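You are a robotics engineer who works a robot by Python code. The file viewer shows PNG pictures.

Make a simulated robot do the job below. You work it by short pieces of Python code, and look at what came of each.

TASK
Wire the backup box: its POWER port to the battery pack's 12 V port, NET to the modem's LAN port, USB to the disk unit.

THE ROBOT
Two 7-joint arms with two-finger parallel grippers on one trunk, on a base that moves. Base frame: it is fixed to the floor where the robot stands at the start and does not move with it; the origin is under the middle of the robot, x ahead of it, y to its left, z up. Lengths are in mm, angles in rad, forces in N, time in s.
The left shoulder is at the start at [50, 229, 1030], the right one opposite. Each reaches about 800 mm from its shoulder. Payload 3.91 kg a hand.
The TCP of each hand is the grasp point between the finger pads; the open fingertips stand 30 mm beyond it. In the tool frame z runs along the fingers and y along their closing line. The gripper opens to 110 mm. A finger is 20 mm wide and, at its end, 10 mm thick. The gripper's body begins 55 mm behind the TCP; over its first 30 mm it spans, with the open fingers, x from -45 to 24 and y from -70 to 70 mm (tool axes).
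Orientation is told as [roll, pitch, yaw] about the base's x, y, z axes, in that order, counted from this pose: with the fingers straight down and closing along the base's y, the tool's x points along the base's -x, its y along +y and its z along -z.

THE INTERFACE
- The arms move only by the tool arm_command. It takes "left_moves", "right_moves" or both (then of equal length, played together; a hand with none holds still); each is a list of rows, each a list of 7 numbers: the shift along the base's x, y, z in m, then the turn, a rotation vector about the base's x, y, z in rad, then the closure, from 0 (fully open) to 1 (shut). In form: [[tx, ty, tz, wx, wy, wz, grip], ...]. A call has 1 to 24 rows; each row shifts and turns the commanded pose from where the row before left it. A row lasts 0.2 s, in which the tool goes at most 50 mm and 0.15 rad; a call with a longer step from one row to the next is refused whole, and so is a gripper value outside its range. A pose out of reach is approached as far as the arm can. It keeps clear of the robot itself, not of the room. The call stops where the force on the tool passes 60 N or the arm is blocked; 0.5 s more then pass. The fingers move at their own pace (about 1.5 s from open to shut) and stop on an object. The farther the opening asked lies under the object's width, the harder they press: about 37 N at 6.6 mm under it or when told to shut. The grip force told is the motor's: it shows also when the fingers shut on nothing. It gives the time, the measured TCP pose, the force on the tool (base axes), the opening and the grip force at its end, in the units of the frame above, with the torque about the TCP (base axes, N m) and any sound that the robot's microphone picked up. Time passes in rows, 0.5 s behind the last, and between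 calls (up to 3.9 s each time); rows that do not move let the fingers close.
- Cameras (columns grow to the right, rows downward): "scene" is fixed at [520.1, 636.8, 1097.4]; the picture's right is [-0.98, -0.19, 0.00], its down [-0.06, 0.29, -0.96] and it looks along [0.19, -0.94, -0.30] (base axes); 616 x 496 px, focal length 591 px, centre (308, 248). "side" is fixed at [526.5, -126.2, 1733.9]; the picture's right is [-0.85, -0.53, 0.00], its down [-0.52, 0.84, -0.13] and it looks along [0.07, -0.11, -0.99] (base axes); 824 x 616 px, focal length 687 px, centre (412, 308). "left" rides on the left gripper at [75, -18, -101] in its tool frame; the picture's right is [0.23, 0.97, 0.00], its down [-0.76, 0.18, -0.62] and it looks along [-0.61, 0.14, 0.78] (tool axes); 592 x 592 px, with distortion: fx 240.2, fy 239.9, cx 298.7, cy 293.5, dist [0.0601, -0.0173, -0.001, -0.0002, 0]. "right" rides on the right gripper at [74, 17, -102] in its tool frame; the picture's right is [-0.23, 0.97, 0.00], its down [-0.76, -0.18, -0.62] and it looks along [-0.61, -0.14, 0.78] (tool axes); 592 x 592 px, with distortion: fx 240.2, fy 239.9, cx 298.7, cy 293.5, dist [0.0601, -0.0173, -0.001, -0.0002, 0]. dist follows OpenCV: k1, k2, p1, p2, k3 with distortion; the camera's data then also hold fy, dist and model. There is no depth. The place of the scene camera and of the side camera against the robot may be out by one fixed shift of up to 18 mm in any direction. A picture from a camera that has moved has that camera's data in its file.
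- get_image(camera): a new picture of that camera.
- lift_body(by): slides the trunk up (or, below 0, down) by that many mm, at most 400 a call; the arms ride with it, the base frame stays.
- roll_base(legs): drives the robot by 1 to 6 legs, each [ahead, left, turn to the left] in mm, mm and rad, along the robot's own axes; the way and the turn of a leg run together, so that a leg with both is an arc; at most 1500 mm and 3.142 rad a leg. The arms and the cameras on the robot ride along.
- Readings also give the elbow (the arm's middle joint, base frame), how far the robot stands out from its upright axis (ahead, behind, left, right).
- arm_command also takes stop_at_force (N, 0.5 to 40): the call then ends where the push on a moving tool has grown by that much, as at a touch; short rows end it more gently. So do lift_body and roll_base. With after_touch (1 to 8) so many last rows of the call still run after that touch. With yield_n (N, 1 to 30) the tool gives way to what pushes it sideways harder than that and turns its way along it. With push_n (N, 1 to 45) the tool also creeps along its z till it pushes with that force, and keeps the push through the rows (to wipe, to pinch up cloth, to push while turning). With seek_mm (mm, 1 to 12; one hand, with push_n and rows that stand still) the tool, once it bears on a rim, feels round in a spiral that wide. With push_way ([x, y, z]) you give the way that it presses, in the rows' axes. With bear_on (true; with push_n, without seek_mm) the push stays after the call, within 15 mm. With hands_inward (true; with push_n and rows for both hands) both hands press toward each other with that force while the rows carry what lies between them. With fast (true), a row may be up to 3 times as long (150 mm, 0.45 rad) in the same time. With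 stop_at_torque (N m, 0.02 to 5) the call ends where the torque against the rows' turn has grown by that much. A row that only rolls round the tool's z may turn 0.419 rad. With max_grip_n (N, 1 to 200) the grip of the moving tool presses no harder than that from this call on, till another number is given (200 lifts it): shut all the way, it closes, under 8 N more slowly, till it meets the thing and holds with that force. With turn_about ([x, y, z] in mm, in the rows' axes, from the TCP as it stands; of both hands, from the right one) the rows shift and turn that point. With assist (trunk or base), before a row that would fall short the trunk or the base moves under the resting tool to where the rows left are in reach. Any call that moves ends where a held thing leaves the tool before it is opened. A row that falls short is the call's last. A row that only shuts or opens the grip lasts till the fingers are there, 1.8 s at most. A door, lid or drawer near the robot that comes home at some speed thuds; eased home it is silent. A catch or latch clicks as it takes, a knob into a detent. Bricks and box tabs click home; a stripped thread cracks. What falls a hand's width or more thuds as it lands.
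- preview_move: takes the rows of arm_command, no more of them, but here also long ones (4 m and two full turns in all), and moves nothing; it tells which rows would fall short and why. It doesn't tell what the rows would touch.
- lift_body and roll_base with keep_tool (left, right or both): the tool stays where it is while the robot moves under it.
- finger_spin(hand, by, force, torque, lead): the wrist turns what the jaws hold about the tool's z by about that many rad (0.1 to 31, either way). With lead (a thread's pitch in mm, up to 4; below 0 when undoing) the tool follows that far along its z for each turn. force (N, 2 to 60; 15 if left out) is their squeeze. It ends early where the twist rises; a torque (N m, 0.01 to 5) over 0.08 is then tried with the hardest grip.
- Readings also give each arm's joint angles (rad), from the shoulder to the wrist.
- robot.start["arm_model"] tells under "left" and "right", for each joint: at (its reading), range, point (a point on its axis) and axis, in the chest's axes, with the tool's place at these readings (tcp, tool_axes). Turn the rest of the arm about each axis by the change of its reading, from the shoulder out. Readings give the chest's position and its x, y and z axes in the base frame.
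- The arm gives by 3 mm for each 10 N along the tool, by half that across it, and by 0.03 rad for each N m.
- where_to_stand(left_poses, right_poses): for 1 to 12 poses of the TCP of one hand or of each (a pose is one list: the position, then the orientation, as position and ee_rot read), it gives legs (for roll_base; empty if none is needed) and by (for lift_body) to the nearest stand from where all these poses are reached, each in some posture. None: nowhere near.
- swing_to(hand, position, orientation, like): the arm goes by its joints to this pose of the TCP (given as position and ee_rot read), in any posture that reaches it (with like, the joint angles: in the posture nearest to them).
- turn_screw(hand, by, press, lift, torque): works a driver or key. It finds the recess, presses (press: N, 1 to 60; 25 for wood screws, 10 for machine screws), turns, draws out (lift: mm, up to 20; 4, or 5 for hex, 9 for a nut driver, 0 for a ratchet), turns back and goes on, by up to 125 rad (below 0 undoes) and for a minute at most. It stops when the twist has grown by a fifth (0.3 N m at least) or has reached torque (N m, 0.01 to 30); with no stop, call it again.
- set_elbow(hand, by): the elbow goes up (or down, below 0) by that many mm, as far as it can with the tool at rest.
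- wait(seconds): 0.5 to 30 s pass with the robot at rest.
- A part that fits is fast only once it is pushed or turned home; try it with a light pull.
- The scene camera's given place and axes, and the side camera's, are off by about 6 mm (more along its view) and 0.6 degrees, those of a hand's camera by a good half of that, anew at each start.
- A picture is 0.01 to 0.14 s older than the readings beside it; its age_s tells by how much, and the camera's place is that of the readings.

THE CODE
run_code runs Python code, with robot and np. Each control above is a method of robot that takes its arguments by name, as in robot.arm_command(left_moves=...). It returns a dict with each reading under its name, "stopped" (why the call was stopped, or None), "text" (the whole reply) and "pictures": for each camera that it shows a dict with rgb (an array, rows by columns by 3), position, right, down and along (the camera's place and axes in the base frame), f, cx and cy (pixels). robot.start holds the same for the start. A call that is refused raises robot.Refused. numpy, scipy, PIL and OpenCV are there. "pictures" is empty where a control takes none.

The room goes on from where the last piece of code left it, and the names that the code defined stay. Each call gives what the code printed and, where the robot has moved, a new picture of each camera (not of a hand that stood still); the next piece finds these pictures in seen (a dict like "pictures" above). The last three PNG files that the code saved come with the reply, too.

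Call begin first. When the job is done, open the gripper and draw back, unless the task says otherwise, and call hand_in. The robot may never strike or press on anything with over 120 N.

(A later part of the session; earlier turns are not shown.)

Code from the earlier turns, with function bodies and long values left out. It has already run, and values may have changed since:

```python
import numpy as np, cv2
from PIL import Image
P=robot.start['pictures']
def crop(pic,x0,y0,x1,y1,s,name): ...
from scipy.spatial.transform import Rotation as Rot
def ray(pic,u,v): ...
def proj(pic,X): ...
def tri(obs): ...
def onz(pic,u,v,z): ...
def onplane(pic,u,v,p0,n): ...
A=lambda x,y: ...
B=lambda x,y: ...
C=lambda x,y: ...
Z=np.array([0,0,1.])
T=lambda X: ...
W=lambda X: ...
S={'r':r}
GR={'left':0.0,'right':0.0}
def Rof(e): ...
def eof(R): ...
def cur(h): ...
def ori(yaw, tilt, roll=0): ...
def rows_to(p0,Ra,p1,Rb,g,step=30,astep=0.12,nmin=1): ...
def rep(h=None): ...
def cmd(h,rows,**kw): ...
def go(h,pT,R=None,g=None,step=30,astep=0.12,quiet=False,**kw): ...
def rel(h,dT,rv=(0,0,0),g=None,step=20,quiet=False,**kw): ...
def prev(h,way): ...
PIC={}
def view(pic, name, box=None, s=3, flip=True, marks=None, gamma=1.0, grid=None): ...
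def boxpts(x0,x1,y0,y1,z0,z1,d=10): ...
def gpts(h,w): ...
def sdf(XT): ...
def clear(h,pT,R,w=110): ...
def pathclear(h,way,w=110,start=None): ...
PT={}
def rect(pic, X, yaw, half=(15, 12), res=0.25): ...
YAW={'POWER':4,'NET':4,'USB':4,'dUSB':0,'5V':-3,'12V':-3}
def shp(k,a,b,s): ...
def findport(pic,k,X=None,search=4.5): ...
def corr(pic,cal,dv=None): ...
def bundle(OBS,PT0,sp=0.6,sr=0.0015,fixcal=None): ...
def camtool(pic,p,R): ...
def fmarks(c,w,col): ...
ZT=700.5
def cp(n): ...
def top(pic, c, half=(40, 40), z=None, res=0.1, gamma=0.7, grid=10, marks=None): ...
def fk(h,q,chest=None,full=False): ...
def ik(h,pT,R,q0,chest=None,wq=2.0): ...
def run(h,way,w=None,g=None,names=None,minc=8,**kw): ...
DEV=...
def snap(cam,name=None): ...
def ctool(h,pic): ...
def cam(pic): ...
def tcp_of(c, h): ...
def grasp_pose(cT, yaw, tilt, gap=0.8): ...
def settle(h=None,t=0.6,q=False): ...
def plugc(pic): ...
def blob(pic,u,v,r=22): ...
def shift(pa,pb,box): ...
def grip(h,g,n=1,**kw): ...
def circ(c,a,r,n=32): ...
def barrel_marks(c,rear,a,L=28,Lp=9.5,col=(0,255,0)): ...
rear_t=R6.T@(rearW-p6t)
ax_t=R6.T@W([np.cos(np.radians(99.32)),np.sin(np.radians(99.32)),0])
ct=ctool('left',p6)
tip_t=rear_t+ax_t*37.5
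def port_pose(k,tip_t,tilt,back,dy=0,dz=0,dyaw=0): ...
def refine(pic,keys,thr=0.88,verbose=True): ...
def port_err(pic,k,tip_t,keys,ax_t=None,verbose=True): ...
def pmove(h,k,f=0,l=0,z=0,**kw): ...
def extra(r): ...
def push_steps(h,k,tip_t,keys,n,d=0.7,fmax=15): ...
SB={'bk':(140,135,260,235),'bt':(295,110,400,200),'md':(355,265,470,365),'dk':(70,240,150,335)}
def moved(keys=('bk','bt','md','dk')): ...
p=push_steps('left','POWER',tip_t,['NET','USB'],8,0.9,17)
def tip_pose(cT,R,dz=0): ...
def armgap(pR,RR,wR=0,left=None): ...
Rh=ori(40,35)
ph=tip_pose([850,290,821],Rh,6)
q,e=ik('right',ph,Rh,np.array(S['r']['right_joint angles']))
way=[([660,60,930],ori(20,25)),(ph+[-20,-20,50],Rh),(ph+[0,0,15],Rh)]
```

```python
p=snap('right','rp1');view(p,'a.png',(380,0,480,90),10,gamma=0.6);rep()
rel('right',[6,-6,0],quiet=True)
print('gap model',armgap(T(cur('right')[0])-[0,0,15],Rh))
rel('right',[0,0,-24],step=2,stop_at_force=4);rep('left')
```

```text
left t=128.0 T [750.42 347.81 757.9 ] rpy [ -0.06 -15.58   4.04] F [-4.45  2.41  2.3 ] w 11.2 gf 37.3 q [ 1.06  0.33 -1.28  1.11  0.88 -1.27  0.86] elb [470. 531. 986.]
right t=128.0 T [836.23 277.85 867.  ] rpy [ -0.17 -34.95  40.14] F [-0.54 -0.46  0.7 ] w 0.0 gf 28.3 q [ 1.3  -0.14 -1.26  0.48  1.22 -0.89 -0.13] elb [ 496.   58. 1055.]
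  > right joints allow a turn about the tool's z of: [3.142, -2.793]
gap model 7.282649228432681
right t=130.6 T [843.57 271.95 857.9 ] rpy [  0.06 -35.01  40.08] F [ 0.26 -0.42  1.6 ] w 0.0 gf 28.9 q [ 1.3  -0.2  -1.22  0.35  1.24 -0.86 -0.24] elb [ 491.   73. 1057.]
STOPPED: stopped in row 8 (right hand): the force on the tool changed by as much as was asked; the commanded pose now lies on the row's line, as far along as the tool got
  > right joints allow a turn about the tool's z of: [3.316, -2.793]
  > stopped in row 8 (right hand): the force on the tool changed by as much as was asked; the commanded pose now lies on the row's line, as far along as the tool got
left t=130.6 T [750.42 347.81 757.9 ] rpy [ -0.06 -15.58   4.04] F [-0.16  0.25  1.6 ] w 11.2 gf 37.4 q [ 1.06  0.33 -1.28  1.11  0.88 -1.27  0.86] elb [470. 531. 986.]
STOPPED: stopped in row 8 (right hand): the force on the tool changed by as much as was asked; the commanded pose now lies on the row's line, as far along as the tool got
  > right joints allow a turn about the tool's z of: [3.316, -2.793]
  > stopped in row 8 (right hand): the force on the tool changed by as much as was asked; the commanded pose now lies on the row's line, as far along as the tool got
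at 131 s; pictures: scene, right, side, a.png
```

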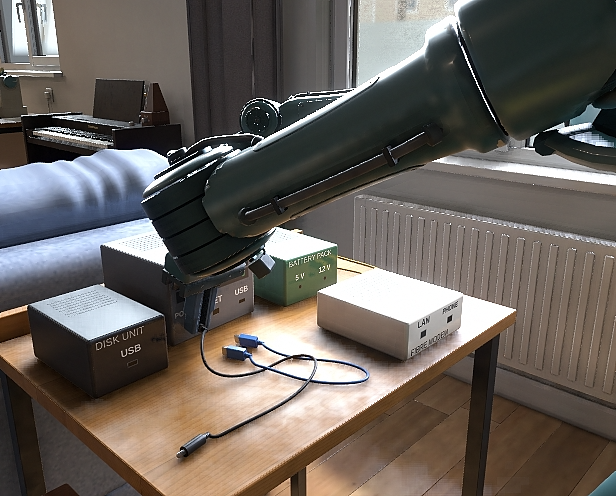

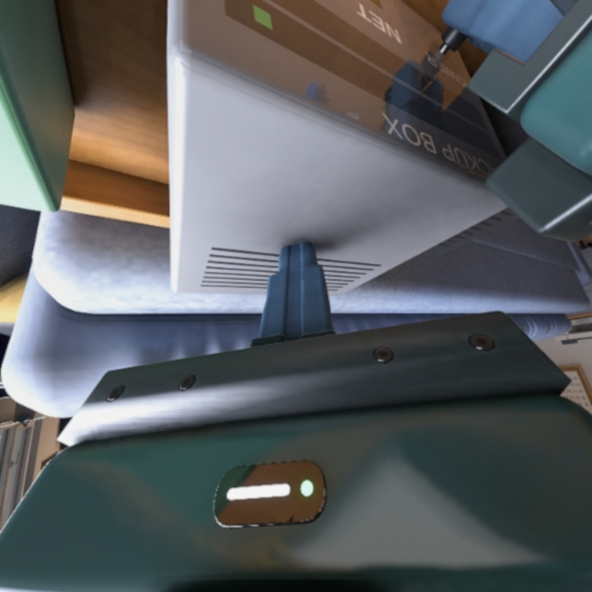

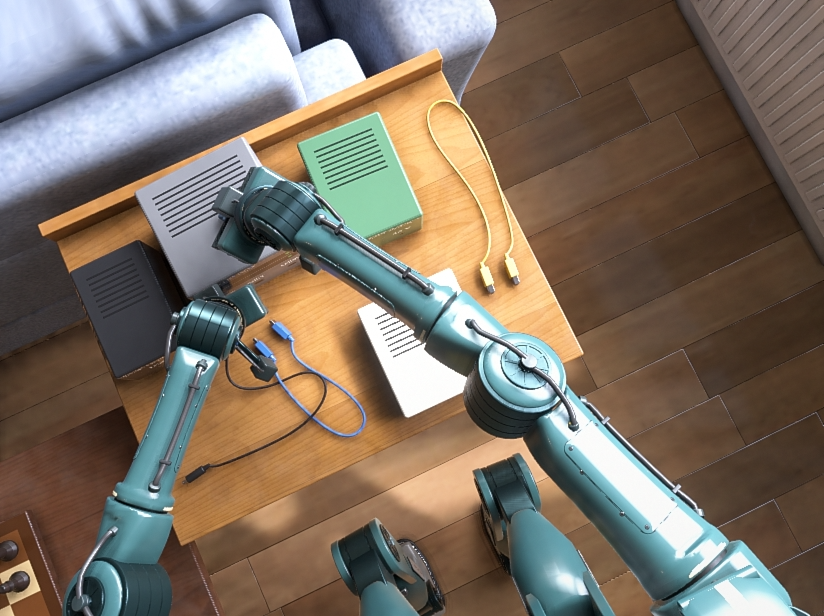

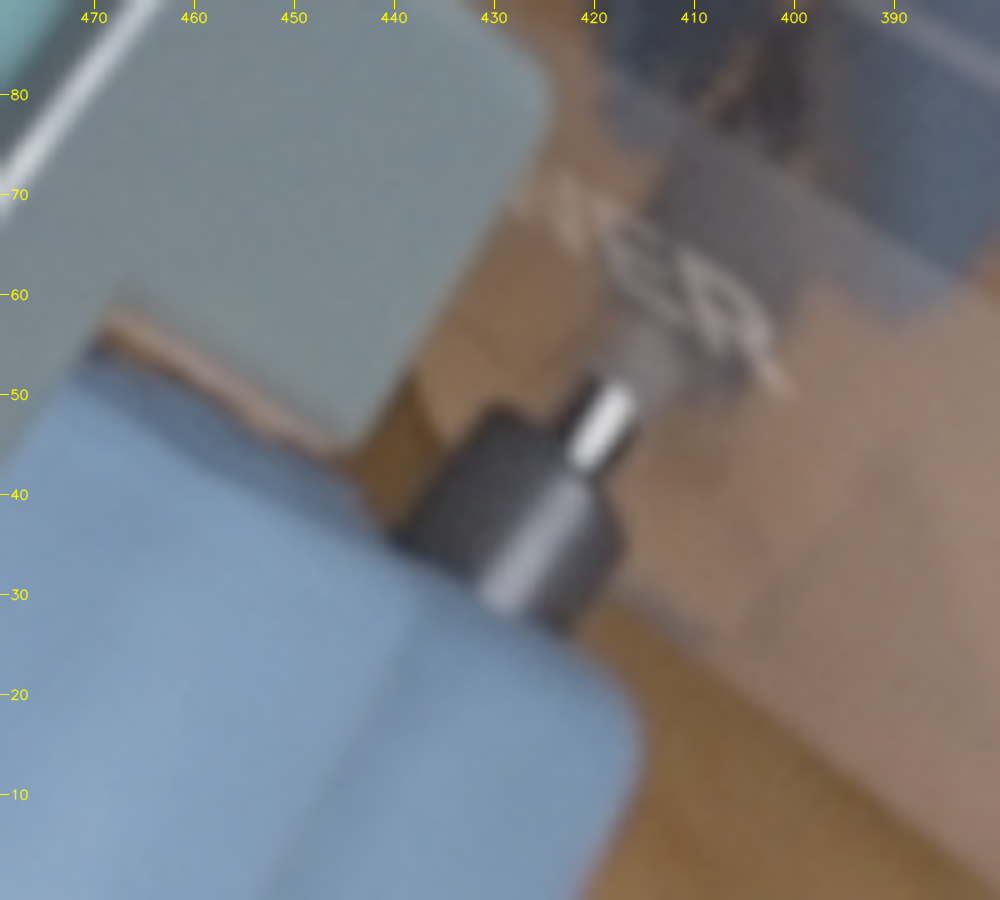

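```python
DEV['bk'][5]=827
r=cmd('right',[[0,0,0,0,0,0,1.0]]*10,push_n=25,push_way=[0,0,-1],bear_on=True);rep()
moved(('bt','md','dk'))
snap('right','rp2')
def push2(h,k,n,d=1.0,fmax=28,watch=None):
    nn=np.array([np.cos(np.radians(YAW[k])),np.sin(np.radians(YAW[k])),0]);l=np.array([-nn[1],nn[0],0]);o='right' if h=='left' else 'left'
    for i in range(n):
        dp=W(nn*d)/1000
        r=cmd(h,[list(map(float,dp))+[0,0,0,GR[h]]]+[[0,0,0,0,0,0,GR[h]]]*3)
        F=T(r[h+'_force']);F=np.array([F@nn,F@l,F[2]]);p=snap(h);pt_,R=tcp_of(cam(p),h)
        print(i,'F',F,'Fo',T(r[o+'_force']),'tcp along %.1f'%(T(pt_-PT[k])@nn),extra(r),watch(p) if watch else '')
        if r['stopped'] or abs(F[0])>fmax or np.linalg.norm(F)>fmax+6 or any('click' in x for x in extra(r)): break
    return p
def wfun(k,tip,keys):
    def w(p):
        c=cam(p);o=[]
        for kk in keys:
            uv,cc,ab=findport(c,kk,search=5);o.append(uv.round(2))
        return o
    return w
p=push2('left','POWER',14,1.3,24,wfun('POWER',tip_t,['NET']))
snap('right','rp3')
Image.fromarray(np.hstack([view(PIC[n],None,(410,10,490,90),10,gamma=0.6) for n in ('rp2','rp3')])).save('a.png')
```

```text
left t=133.1 T [749.61 347.78 757.7 ] rpy [  0.   -15.81   3.98] F [ 3.75 -0.72 -2.  ] w 11.2 gf 36.7 q [ 1.05  0.33 -1.28  1.1   0.88 -1.26  0.86] elb [470. 531. 986.]
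right t=133.1 T [844.1  272.99 855.7 ] rpy [ -0.17 -35.47  40.25] F [-10.7   -5.15  25.9 ] w 0.0 gf 28.6 q [ 1.31 -0.24 -1.19  0.26  1.26 -0.84 -0.31] elb [ 490.   86. 1060.]
  > right joints allow a turn about the tool's z of: [3.316, -2.618]
device shift mm (side view px axes) {'bt': array([ 0.14, -0.06]), 'md': array([0.39, 1.4 ]), 'dk': array([-0.08,  0.13])}
0 F [-0.25 -2.29 -5.4 ] Fo [-9.7  -5.24 25.2 ] tcp along -23.2 [] [array([203.93, 253.65])]
1 F [-5.69  0.47 -2.4 ] Fo [-8.71 -5.68 25.  ] tcp along -22.6 [] [array([203.92, 253.6 ])]
2 F [-8.99  0.07 -1.7 ] Fo [-8.39 -4.89 23.5 ] tcp along -22.6 [] [array([203.92, 253.6 ])]
3 F [-11.36  -0.17  -1.9 ] Fo [-7.44 -4.89 24.  ] tcp along -22.6 [] [array([203.93, 253.69])]
4 F [-15.37   0.75  -1.7 ] Fo [-7.67 -5.27 23.5 ] tcp along -22.3 [] [array([203.92, 253.33])]
5 F [-18.08   0.31   0.7 ] Fo [-8.25 -4.92 25.7 ] tcp along -21.6 [] [array([203.86, 252.92])]
6 F [-18.61   1.73  -2.1 ] Fo [-8.25 -4.92 25.  ] tcp along -21.7 [] [array([203.72, 251.71])]
7 F [-20.42   2.35  -1.2 ] Fo [-7.6  -4.63 24.6 ] tcp along -19.2 ['heard: snap'] [array([203.7 , 248.93])]
8 F [-21.87   2.94   0.7 ] Fo [-6.35 -4.56 23.9 ] tcp along -18.9 [] [array([203.65, 248.48])]
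9 F [-25.     2.86   1.  ] Fo [-5.02 -2.9  24.8 ] tcp along -18.6 [] [array([203.6 , 247.56])]
at 142 s; pictures: scene, left, side, a.png
```

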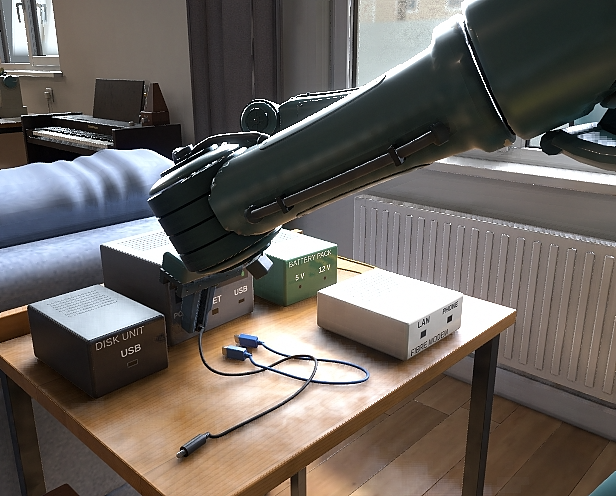

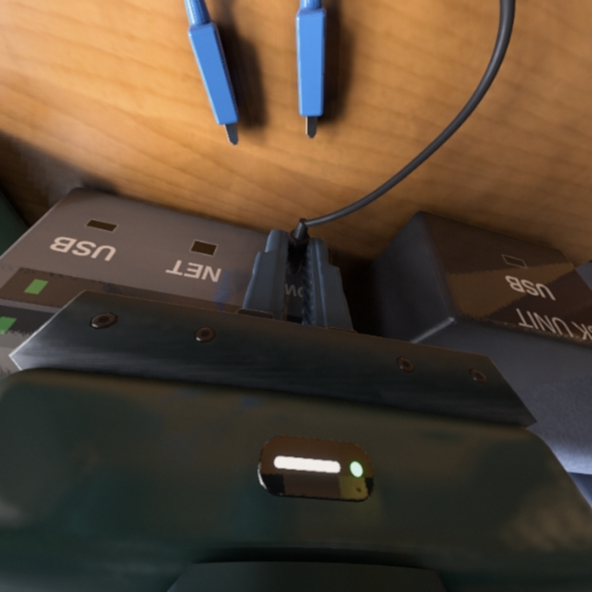

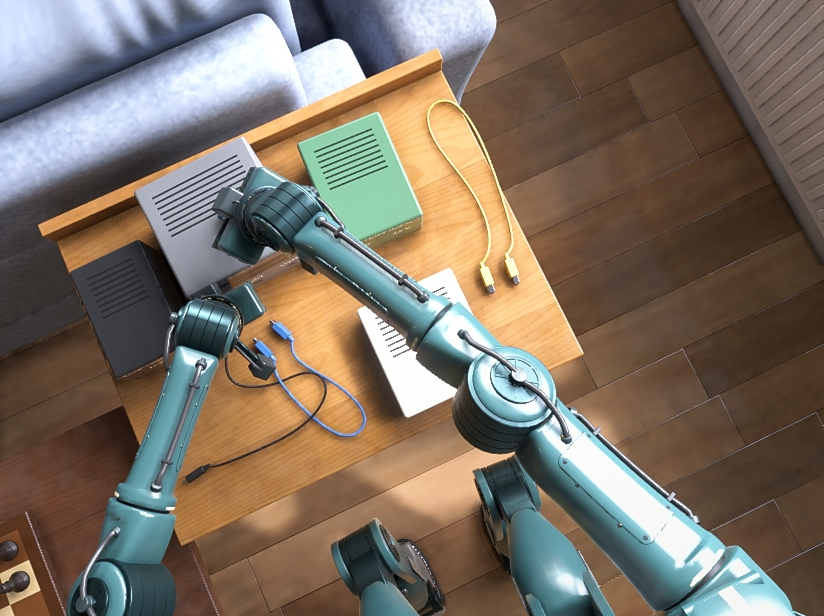

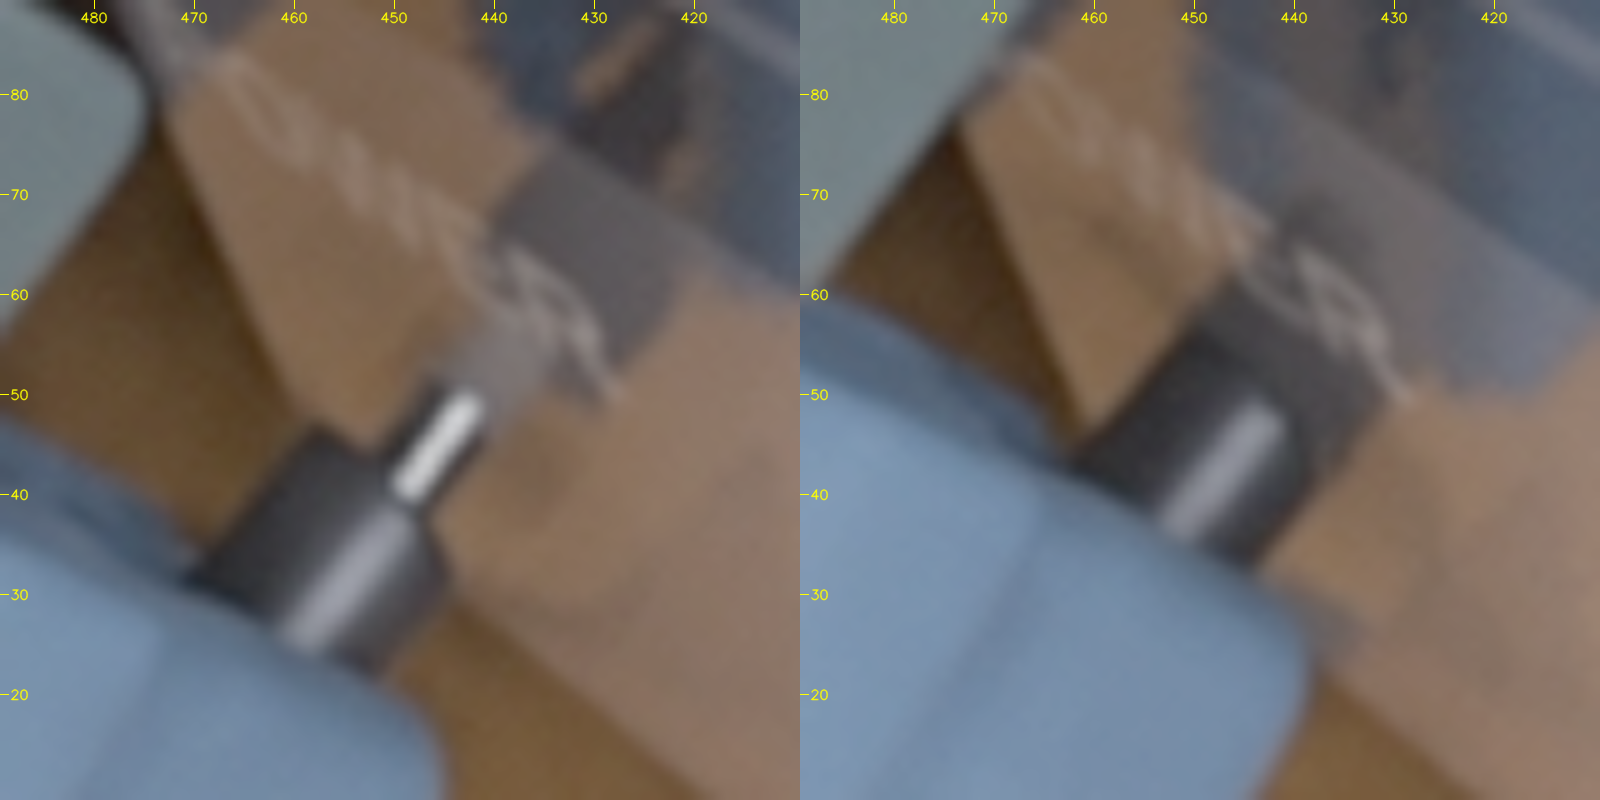

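```python
def ease(h,k,target=0.0,n=10,gain=0.25):
    nn=np.array([np.cos(np.radians(YAW[k])),np.sin(np.radians(YAW[k])),0]);l=np.array([-nn[1],nn[0],0])
    for i in range(n):
        F=T(S['r'][h+'_force']);F=np.array([F@nn,F@l,F[2]]);err=F-np.array([target,0,0])
        if abs(err[0])<1.5 and np.abs(err[1:]).max()<3: break
        d=np.clip(err*gain*np.array([1,0.6,0.6]),-3,3);dp=W(d[0]*nn+d[1]*l+d[2]*Z)/1000
        r=cmd(h,[list(map(float,dp))+[0,0,0,GR[h]]]+[[0,0,0,0,0,0,GR[h]]]*3)
        F=T(r[h+'_force']);print('  ease',np.array([F@nn,F@l,F[2]]),extra(r))
ease('left','POWER',0)
ease('left','POWER',4.5)
snap('right','rp4');p=snap('left');print(wfun('POWER',tip_t,['NET'])(p))
ease('left','POWER',0)
grip('left',1-24/110);settle('left')
snap('right','rp5')
Image.fromarray(np.hstack([view(PIC[n],None,(410,10,490,90),7,gamma=0.6) for n in ('rp3','rp4','rp5')])).save('a.png')
```

```text
ease [-13.45   0.98  -2.3 ] []
  ease [-5.05  1.38 -4.4 ] []
  ease [-0.49 -1.85 -1.9 ] []
  ease [ 3.82  0.91 -1.9 ] []
[array([203.55, 247.25])]
  ease [1.19 2.22 1.9 ] []
left t=147.1 T [753.67 348.07 757.7 ] rpy [ -0.17 -16.04   3.98] F [-0.67  0.88  2.1 ] w 23.7 gf 0.1 q [ 1.06  0.32 -1.27  1.08  0.88 -1.25  0.84] elb [468. 530. 986.]
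  > left joints allow a turn about the tool's z of: [4.014, -2.793]
left t=147.7 T [753.67 348.07 757.6 ] rpy [ -0.29 -16.04   4.15] F [-1.38  0.32  1.6 ] w 23.7 gf 0.1 q [ 1.06  0.32 -1.27  1.08  0.88 -1.25  0.84] elb [468. 530. 986.]
at 148 s; pictures: scene, left, side, a.png
```

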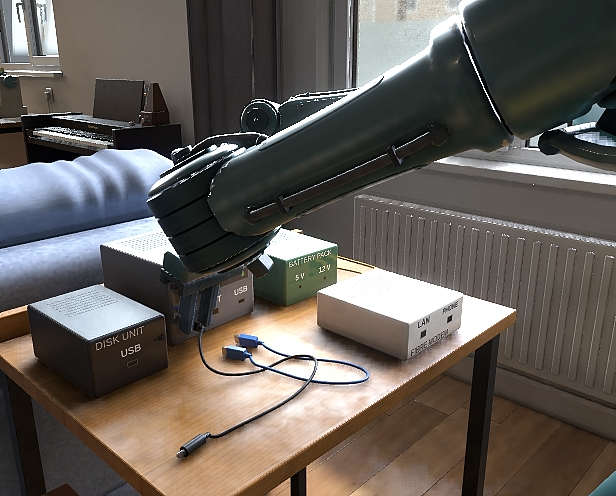

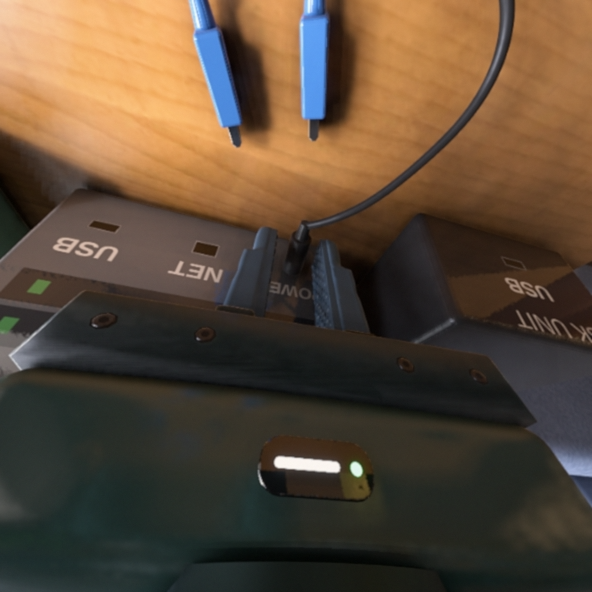

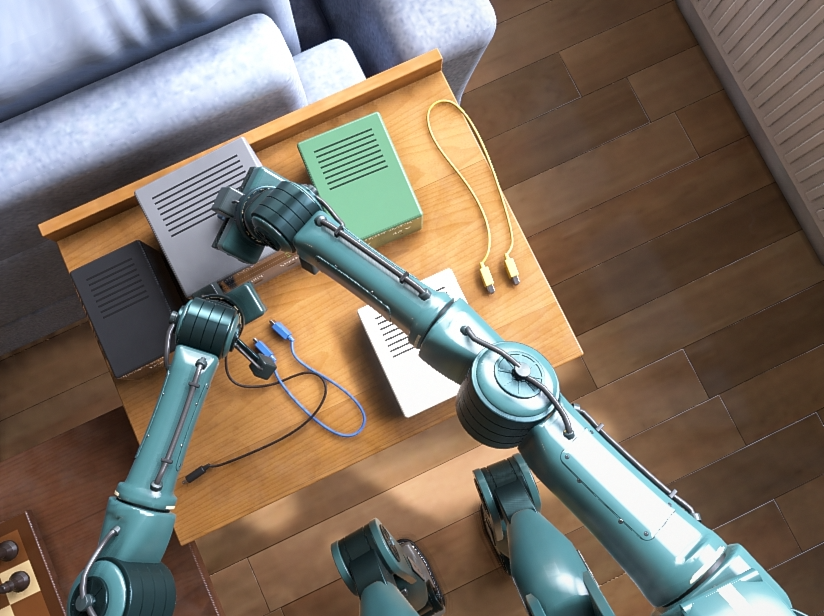

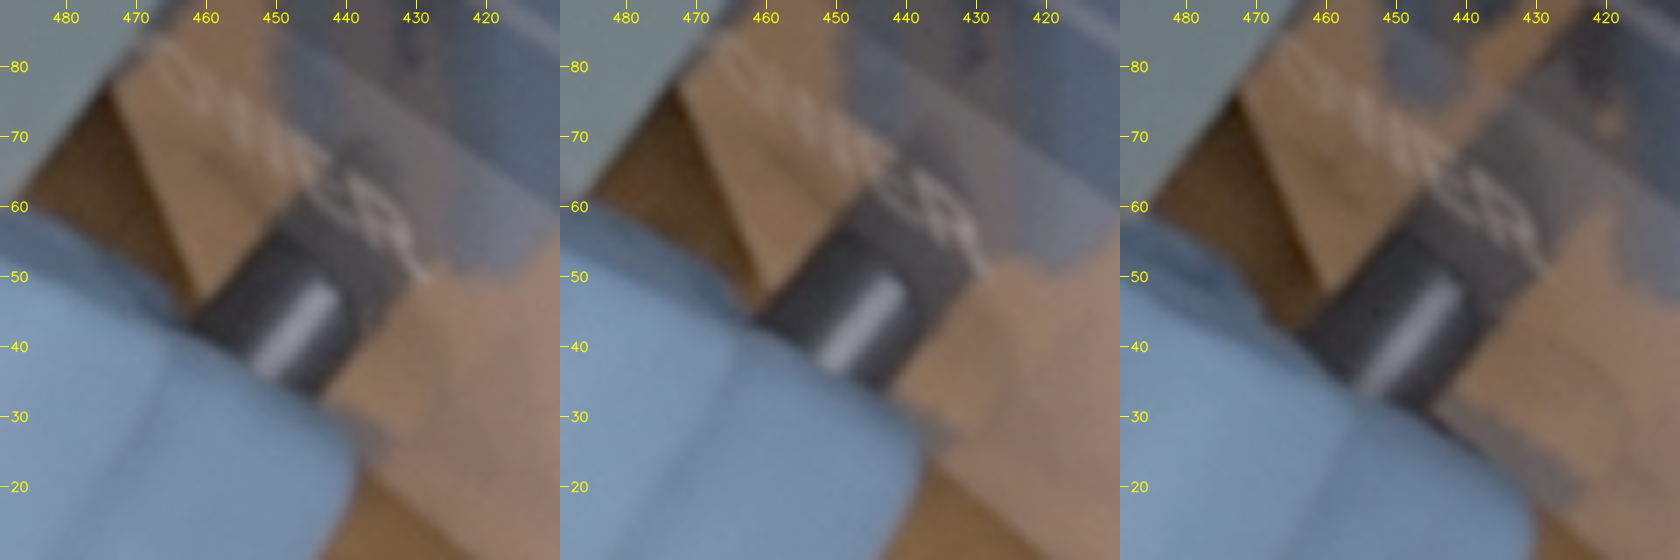

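```python
rel('left',[-12,0,28],step=7,quiet=True);rel('left',[-45,25,25],step=15)
snap('right','rp6')
rel('right',[0,0,25],step=8,quiet=True);rel('right',[-40,-50,40],step=20,quiet=True)
go('right',[600,-60,950],ori(20,20))
run('left',[([640,400,830],ori(0,20))],g=1-32/110,names=['q1'])
moved()
view(PIC['rp6'],'a.png',(400,0,520,90),8,gamma=0.6);
s=snap('side');view(s,'b.png',(140,270,400,500),4,flip=False);
```

```text
left t=151.0 T [697.77 372.81 808.4 ] rpy [  0.06 -15.87   3.98] F [ 0.52 -0.27  0.5 ] w 23.7 gf 0.0 q [ 1.05  0.54 -1.25  1.51  0.9  -1.42  0.99] elb [449. 593. 998.]
  > left joints allow a turn about the tool's z of: [4.189, -2.967]
right t=156.3 T [598.72 -58.4  949.9 ] rpy [ -0.29 -20.    20.31] F [-0.41  0.1  -0.6 ] w 0.0 gf 29.2 q [ 1.19  1.2  -1.13  2.07  1.32 -1.4   0.48] elb [ 321. -285. 1090.]
  > right joints allow a turn about the tool's z of: [2.443, -3.491]
[640 400 830] (23.1, 'fing', 'dk') end [(72.3, 'fing', 'dk'), (97.9, 'fing', 'table')]
every row is in reach
left t=158.0 T [639.35 400.81 832.6 ] rpy [  0.06 -20.     0.09] F [ 0.47  0.76 -0.6 ] w 32.3 gf 0.0 q [ 0.99  0.76 -1.23  1.89  0.85 -1.44  1.07] elb [ 411.  652. 1007.]
  > left joints allow a turn about the tool's z of: [4.363, -2.967]
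device shift mm (side view px axes) {'bk': array([-0.94, -1.49]), 'bt': array([0.02, 0.01]), 'md': array([ 0.21, -0.13]), 'dk': array([-0.08,  0.03])}
at 158 s; pictures: scene, right, left, side, a.png, b.png
```

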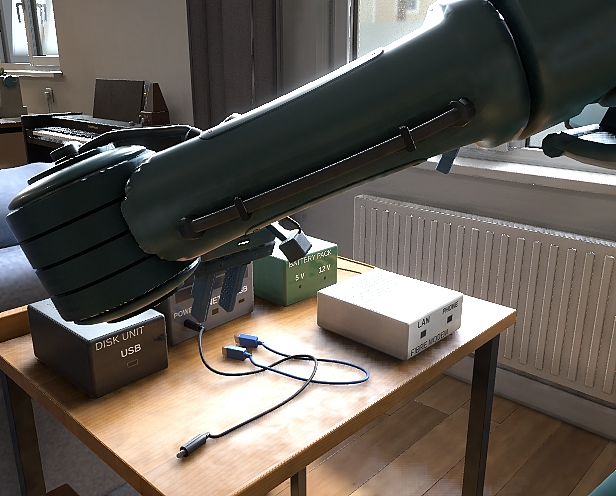

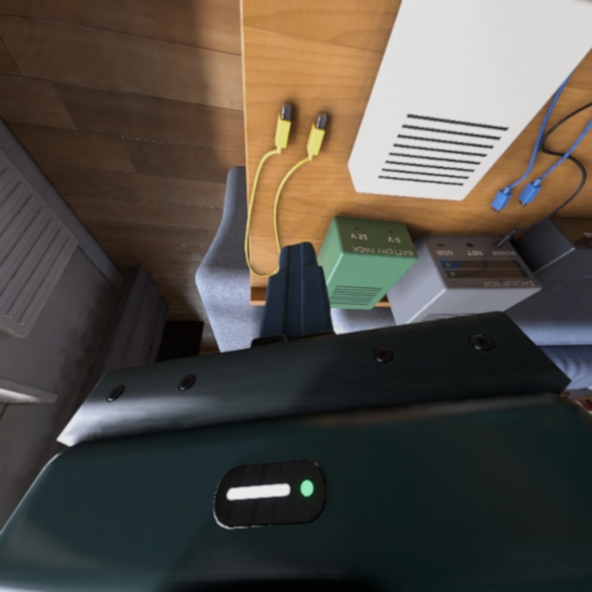

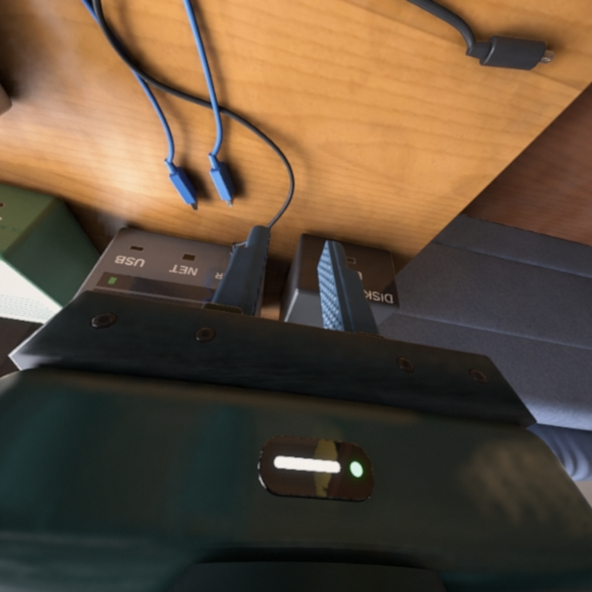

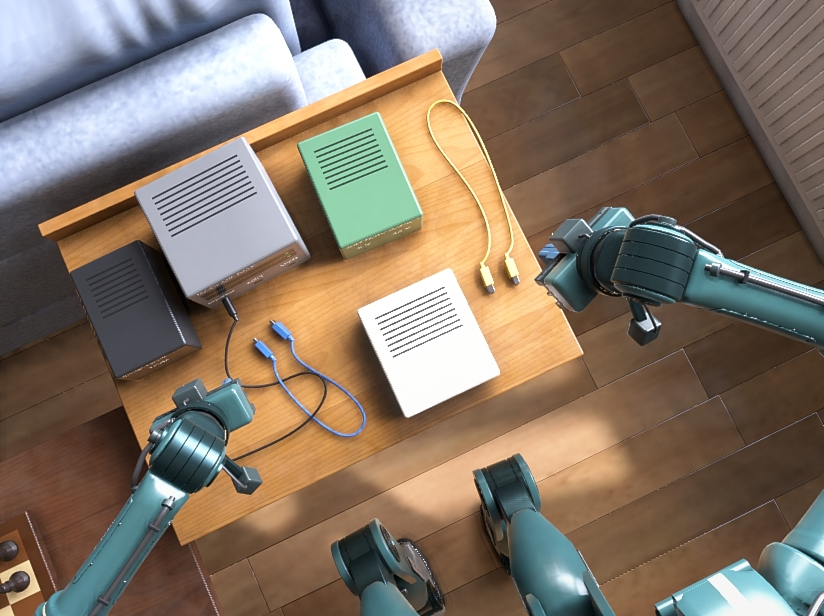

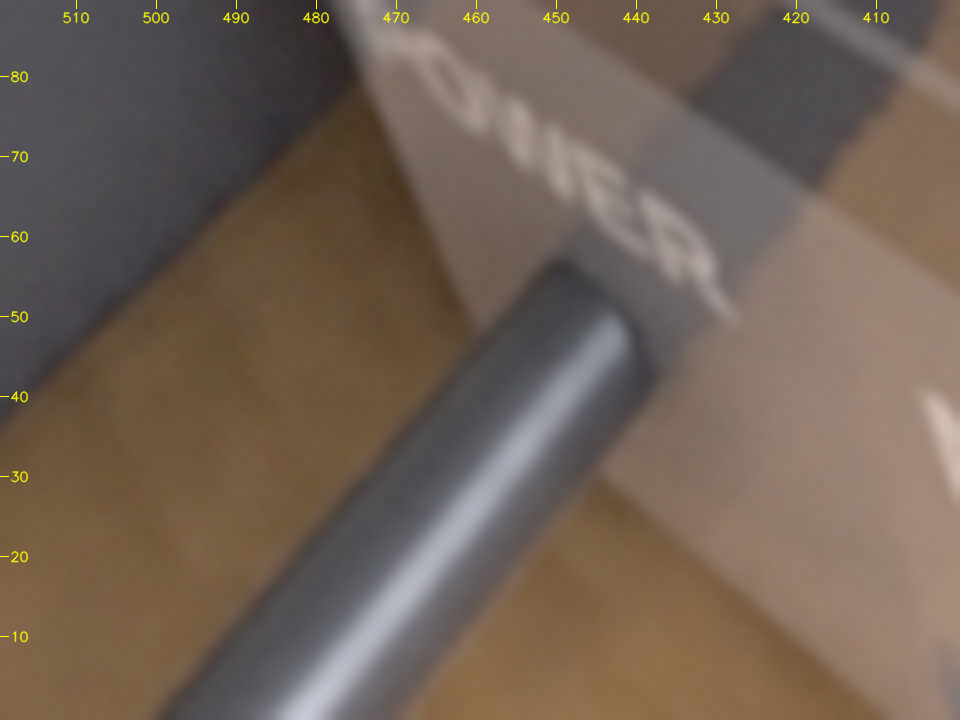

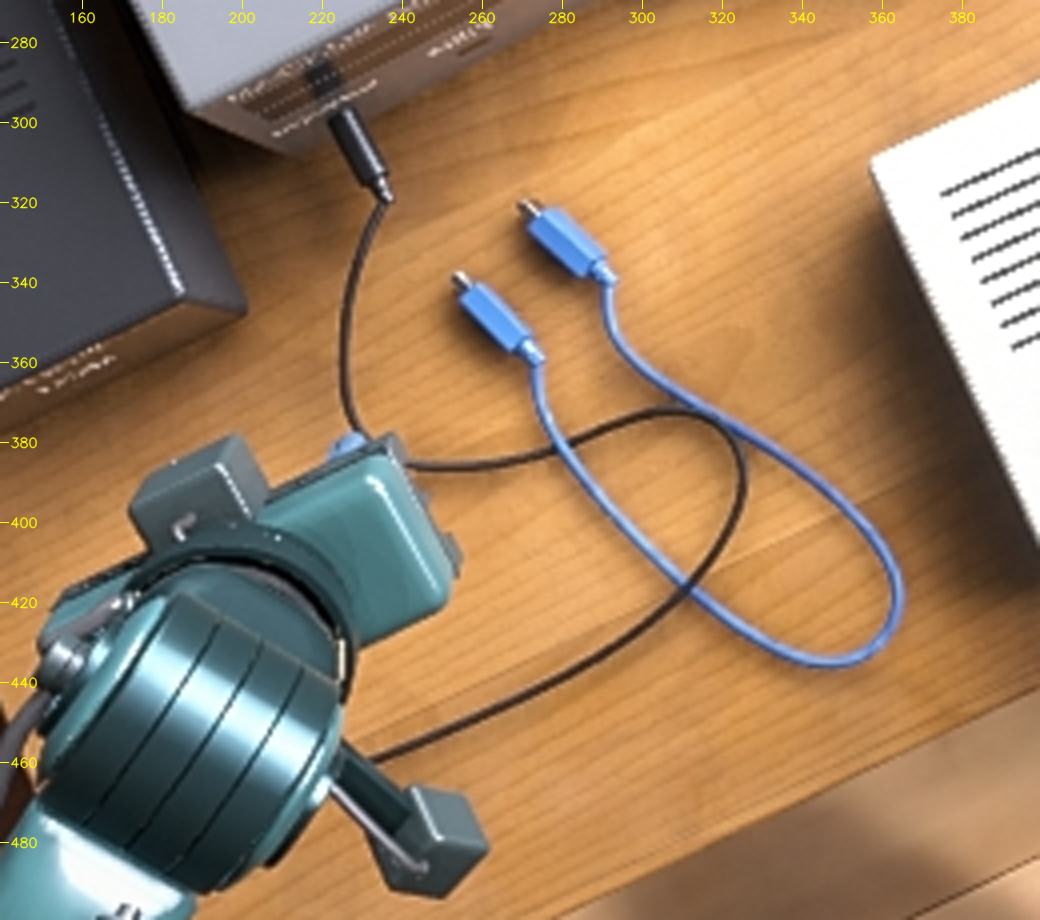

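```python
from scipy.spatial import cKDTree
def cyl(r,z0,z1,d=12):
    t=np.linspace(0,2*np.pi,20,endpoint=False);zs=np.arange(z0,z1+1,d)
    return np.array([[r*np.cos(a),r*np.sin(a),z] for a in t for z in zs])
def gpts(h,w):
    s=-1 if h=='left' else 1
    out={'fing':np.vstack([boxpts(-10,10,w/2,w/2+10,0,30,5),boxpts(-10,10,-w/2-10,-w/2,0,30,5),boxpts(-12,12,w/2,w/2+16,-55,0),boxpts(-12,12,-w/2-16,-w/2,-55,0)]),
     'body':np.vstack([boxpts(-24,24,-70,70,-85,-55),boxpts(-27,27,-70,70,-115,-85),boxpts(-50,-20,-20,20,-120,-72),cyl(42,-170,-115),cyl(52,-235,-160)])}
    rr=np.array([-0.23*s,0.97,0]);al=np.array([-0.61,-0.14*s,0.78]);dn=np.cross(al,rr)
    c=boxpts(-16,16,-16,16,-32,2,8)
    out['cam']=np.vstack([np.array([75,18*s,-101])+c@np.stack([rr,dn,al]),boxpts(40,85,10*s,25*s,-140,-120)])
    return out
GP={}
def allg(h,w):
    k=(h,round(w))
    if k not in GP: GP[k]=np.vstack(list(gpts(h,w).values()))
    return GP[k]
def gap(L,Rr,wl=12,wr=0):
    a=allg('left',wl)@L[1].T+W(L[0]);b=allg('right',wr)@Rr[1].T+W(Rr[0])
    return round(float(cKDTree(a).query(b)[0].min()),1)
for (u,v,z) in [(345,535,200),(375,522,200),(335,560,200),(440,580,80),(478,475,200),(520,457,200),(540,490,200),(485,530,80)]:
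    print((u,v),T(onz(s,u,v,z)).round(0))
c0=np.array(S['r']['chest position']);A0=np.array(S['r']['chest axes']).T;print('chest',T(c0),S['r']['stands out'])
Lp=port_pose('12V',tip_t,15,-11.5)
qR=np.array(S['r']['right_joint angles']);qL=np.array(S['r']['left_joint angles'])
def spin(R,a): return R@Rot.from_euler('z',np.radians(a)).as_matrix()
for d in [(0,-120,-40),(20,-120,-40),(20,-150,-40)]:
    ch=(c0+W(d),A0);print(d,'left',ik('left',*Lp,qL,ch))
ch=(c0+W((20,-120,-40)),A0);out=[]
for pu,pv in [(850,90),(875,90),(860,70)]:
  for yw in (30,50,70):
    for tl in (35,50):
      for sp in (0,-60,60):
        R=spin(ori(yw,tl),sp);pp=tip_pose([pu,pv,791],R,6)
        g=gap(Lp,(pp,R))
        if g>22:
            q,e=ik('right',pp,R,qR+np.array([0,0,0,0,0,0,np.radians(sp-yw)]),ch)
            if e<1: out.append((g,pu,pv,yw,tl,sp,q.round(2),clear('right',pp,R,0)[1]))
for o in sorted(out,key=lambda o:-o[0]): print(o)
```

```text
(345, 535) [318. 428. 200.]
(375, 522) [314. 359. 200.]
(335, 560) [281. 470. 200.]
(440, 580) [116. 295.  80.]
(478, 475) [305. 114. 200.]
(520, 457) [299.  14. 200.]
(540, 490) [217.   7. 200.]
(485, 530) [170. 151.  80.]
chest [ 153.23  224.28 1131.2 ] [506.0, 295.0, 498.0, 579.0]
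(0, -120, -40) left (array([ 1.19, -0.  , -1.41,  0.94,  0.96, -1.31,  0.94]), 0.0)
(20, -120, -40) left (array([ 1.18,  0.04, -1.43,  1.07,  0.94, -1.34,  1.02]), 0.0)
(20, -150, -40) left (array([ 1.16,  0.14, -1.42,  1.17,  0.94, -1.35,  1.01]), 0.0)
(42.5, 860, 70, 70, 35, -60, array([ 1.33, -0.05, -1.03,  0.2 ,  1.55, -1.15, -2.22]), (62.1, 'body', 'bt'))
(37.4, 860, 70, 70, 50, -60, array([ 1.17,  0.11, -0.88,  0.47,  1.64, -1.06, -2.29]), (49.3, 'body', 'bt'))
(26.7, 850, 90, 70, 35, -60, array([ 1.28,  0.01, -1.1 ,  0.42,  1.54, -1.12, -2.06]), (53.6, 'body', 'bt'))
(23.9, 860, 70, 70, 50, 0, array([ 1.17,  0.11, -0.88,  0.47,  1.65, -1.06, -1.24]), (51.7, 'body', 'bt'))
(23.8, 860, 70, 70, 35, 0, array([ 1.33, -0.05, -1.03,  0.19,  1.55, -1.15, -1.17]), (67.5, 'body', 'bt'))
(22.6, 850, 90, 70, 50, -60, array([ 1.13,  0.13, -0.92,  0.6 ,  1.62, -1.02, -2.18]), (35.2, 'body', 'bt'))
at 158 s; pictures: none, as the robot has not moved
```

```python
gp,gR=grasp_pose((566.5,498.5),-80.5,0);print(gp)
q=np.array(S['r']['left_joint angles'])
for pT,R in [([600,460,820],ori(-40,5)),(gp,gR),([530,480,731],ori(-10,0)),([530,480,780],ori(-100,5)),([530,480,733],ori(-190,15))]:
    q,e=ik('left',pT,R,q);print(pT,q,e)
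run('left',[([600,460,820],ori(-40,5)),(gp+[0,0,30],gR)],g=1-32/110)
settle(q=True);snap('left','k8')
Image.fromarray(top(cam(PIC['k8']),(566,498),(35,40),z=ZT+5.5)).save('a.png')
```

```text
[566.5 498.5 731.3]
[600, 460, 820] [ 1.12  0.95 -1.39  1.84  1.25 -1.37  0.2 ] 0.0
[566.5 498.5 731.3] [ 1.01  0.98 -1.52  1.76  1.17 -1.22 -0.55] 0.0
[530, 480, 731] [ 0.88  1.01 -1.43  1.9   1.07 -1.28  0.78] 0.0
[530, 480, 780] [ 1.03  1.1  -1.48  1.98  1.25 -1.26 -0.83] 0.0
[530, 480, 733] [ 1.14  0.89 -1.69  1.71  1.39 -1.37 -2.45] 0.0
[600 460 820] (74.0, 'fing', 'dk') end [(88.7, 'fing', 'table'), (100.7, 'fing', 'dk')]
[566.5 498.5 761.3] (30.8, 'fing', 'table') end [(30.8, 'fing', 'table'), (95.2, 'body', 'dk')]
every row is in reach
left t=161.4 T [565.93 497.37 761.7 ] rpy [  0.17   0.06 -80.3 ] F [-0.54 -0.46 -0.6 ] w 32.3 gf 0.0 q [ 0.98  1.01 -1.41  1.83  1.18 -1.33 -0.55] elb [ 360.  704. 1028.]
  > left joints allow a turn about the tool's z of: [2.443, -3.665]
at 162 s; pictures: scene, left, side, a.png
```

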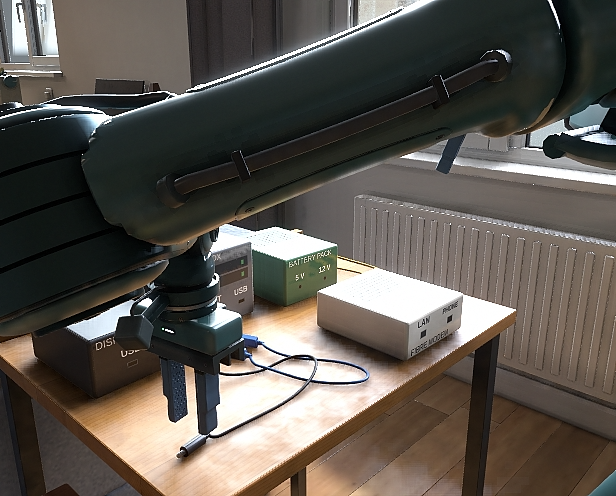

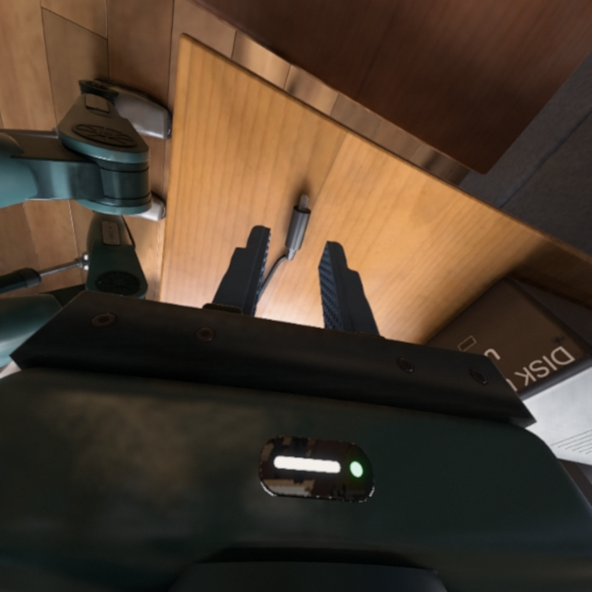

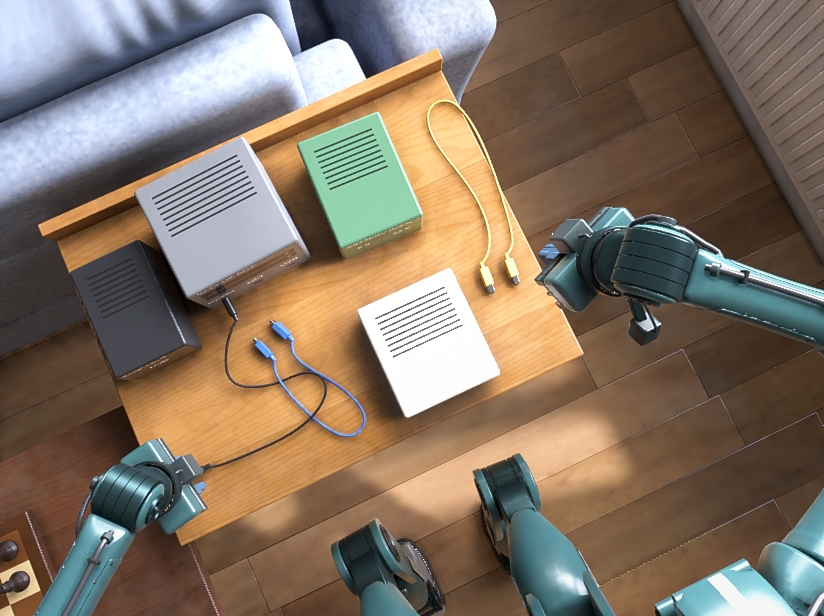

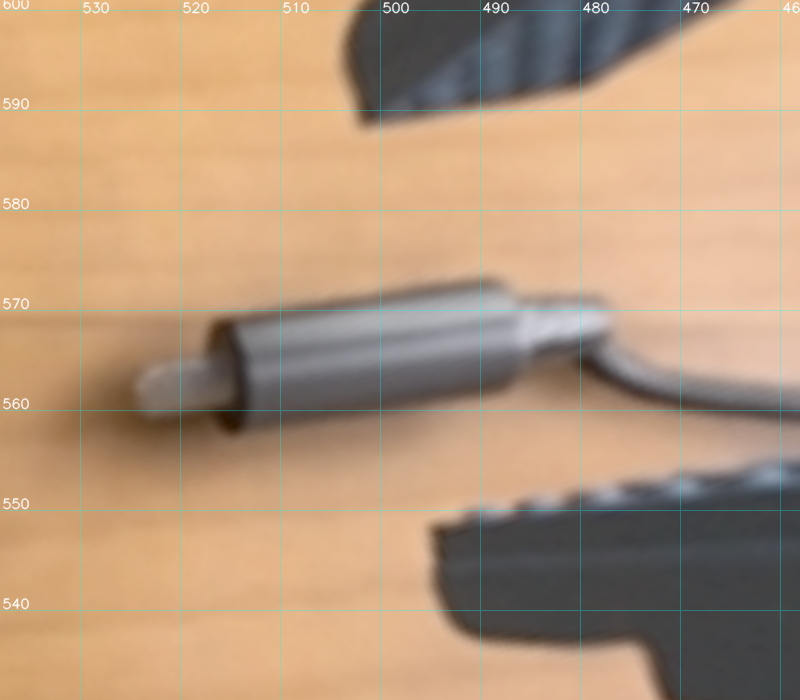

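```python
def down_touch(h,dist=12,up=0.8):
    rel(h,[0,0,-dist],step=1.5,stop_at_force=2.5,quiet=True);z=cur(h)[0][2];st=S['r']['stopped']
    rel(h,[0,0,up],quiet=True);print('touch z',z,bool(st))
def rel(h,dT,rv=(0,0,0),g=None,step=20,quiet=False,astep=0.12,**kw):
    if g is not None: GR[h]=g
    r=cmd(h,rows_to(np.zeros(3),np.eye(3),W(dT),Rot.from_rotvec(W(np.radians(rv))).as_matrix(),GR[h],step,astep),**kw)
    if not quiet or (r['stopped'] and 'as was asked' not in r['stopped']): rep(h)
    elif extra(r) and not r['stopped']: print(extra(r))
    return r
gp,gR=grasp_pose((565.4,500.5),-80.5,0)
go('left',gp+[0,0,7],gR,step=6,quiet=True);down_touch('left',up=1.2)
grip('left',1-16/110);grip('left',1.0)
rel('left',[0,0,6],quiet=True)
go('left',[530,470,738],ori(-5,0),step=8,astep=0.1)
rel('left',[0,0,-9],step=1.5,stop_at_force=2.5)
grip('left',1-32/110)
rel('left',[0,0,40],step=10);settle(q=True);snap('left','k9')
Image.fromarray(top(cam(PIC['k9']),(535,465),(45,45),z=ZT+5.5)).save('a.png')
```

```text
touch z 730.4 True
left t=166.6 T [565.55 503.27 730.4 ] rpy [  0.23  -0.06 -80.76] F [-0.66  0.3  -0.9 ] w 15.8 gf 0.1 q [ 0.93  0.99 -1.42  1.76  1.14 -1.26 -0.58] elb [ 360.  700. 1020.]
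  > left joints allow a turn about the tool's z of: [2.443, -3.665]
left t=167.2 T [565.55 503.27 730.4 ] rpy [  0.23  -0.06 -80.76] F [-0.08 -0.05 -0.2 ] w 10.9 gf 37.2 q [ 0.93  0.99 -1.42  1.76  1.14 -1.26 -0.58] elb [ 360.  700. 1020.]
  > left joints allow a turn about the tool's z of: [2.443, -3.665]
left t=171.0 T [530.02 470.1  737.9 ] rpy [-0.11  0.   -5.07] F [ 0.16 -0.25 -0.2 ] w 10.9 gf 36.7 q [ 0.78  0.97 -1.28  1.92  1.03 -1.36  0.86] elb [ 346.  699. 1001.]
  > left joints allow a turn about the tool's z of: [4.014, -3.142]
left t=172.6 T [528.91 470.   730.4 ] rpy [-0.06  0.   -5.13] F [-0.1  -0.41  0.8 ] w 10.9 gf 37.0 q [ 0.76  0.96 -1.28  1.91  1.02 -1.35  0.86] elb [345. 697. 995.]
STOPPED: stopped in row 6 (left hand): the force on the tool changed by as much as was asked; the commanded pose now lies on the row's line, as far along as the tool got
  > left joints allow a turn about the tool's z of: [4.014, -3.142]
  > stopped in row 6 (left hand): the force on the tool changed by as much as was asked; the commanded pose now lies on the row's line, as far along as the tool got
left t=173.4 T [528.86 470.08 730.4 ] rpy [-0.06  0.11 -5.13] F [ 0.23 -0.56  0.4 ] w 31.9 gf 0.1 q [ 0.76  0.96 -1.28  1.91  1.02 -1.35  0.86] elb [345. 697. 995.]
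  > left joints allow a turn about the tool's z of: [4.014, -3.142]
left t=174.6 T [529.06 468.44 770.  ] rpy [-0.17  0.   -5.13] F [0.61 0.15 0.2 ] w 31.9 gf 0.0 q [ 0.81  1.   -1.24  1.99  1.08 -1.44  0.88] elb [ 347.  704. 1010.]
  > left joints allow a turn about the tool's z of: [4.014, -2.618]
at 175 s; pictures: scene, left, side, a.png
```

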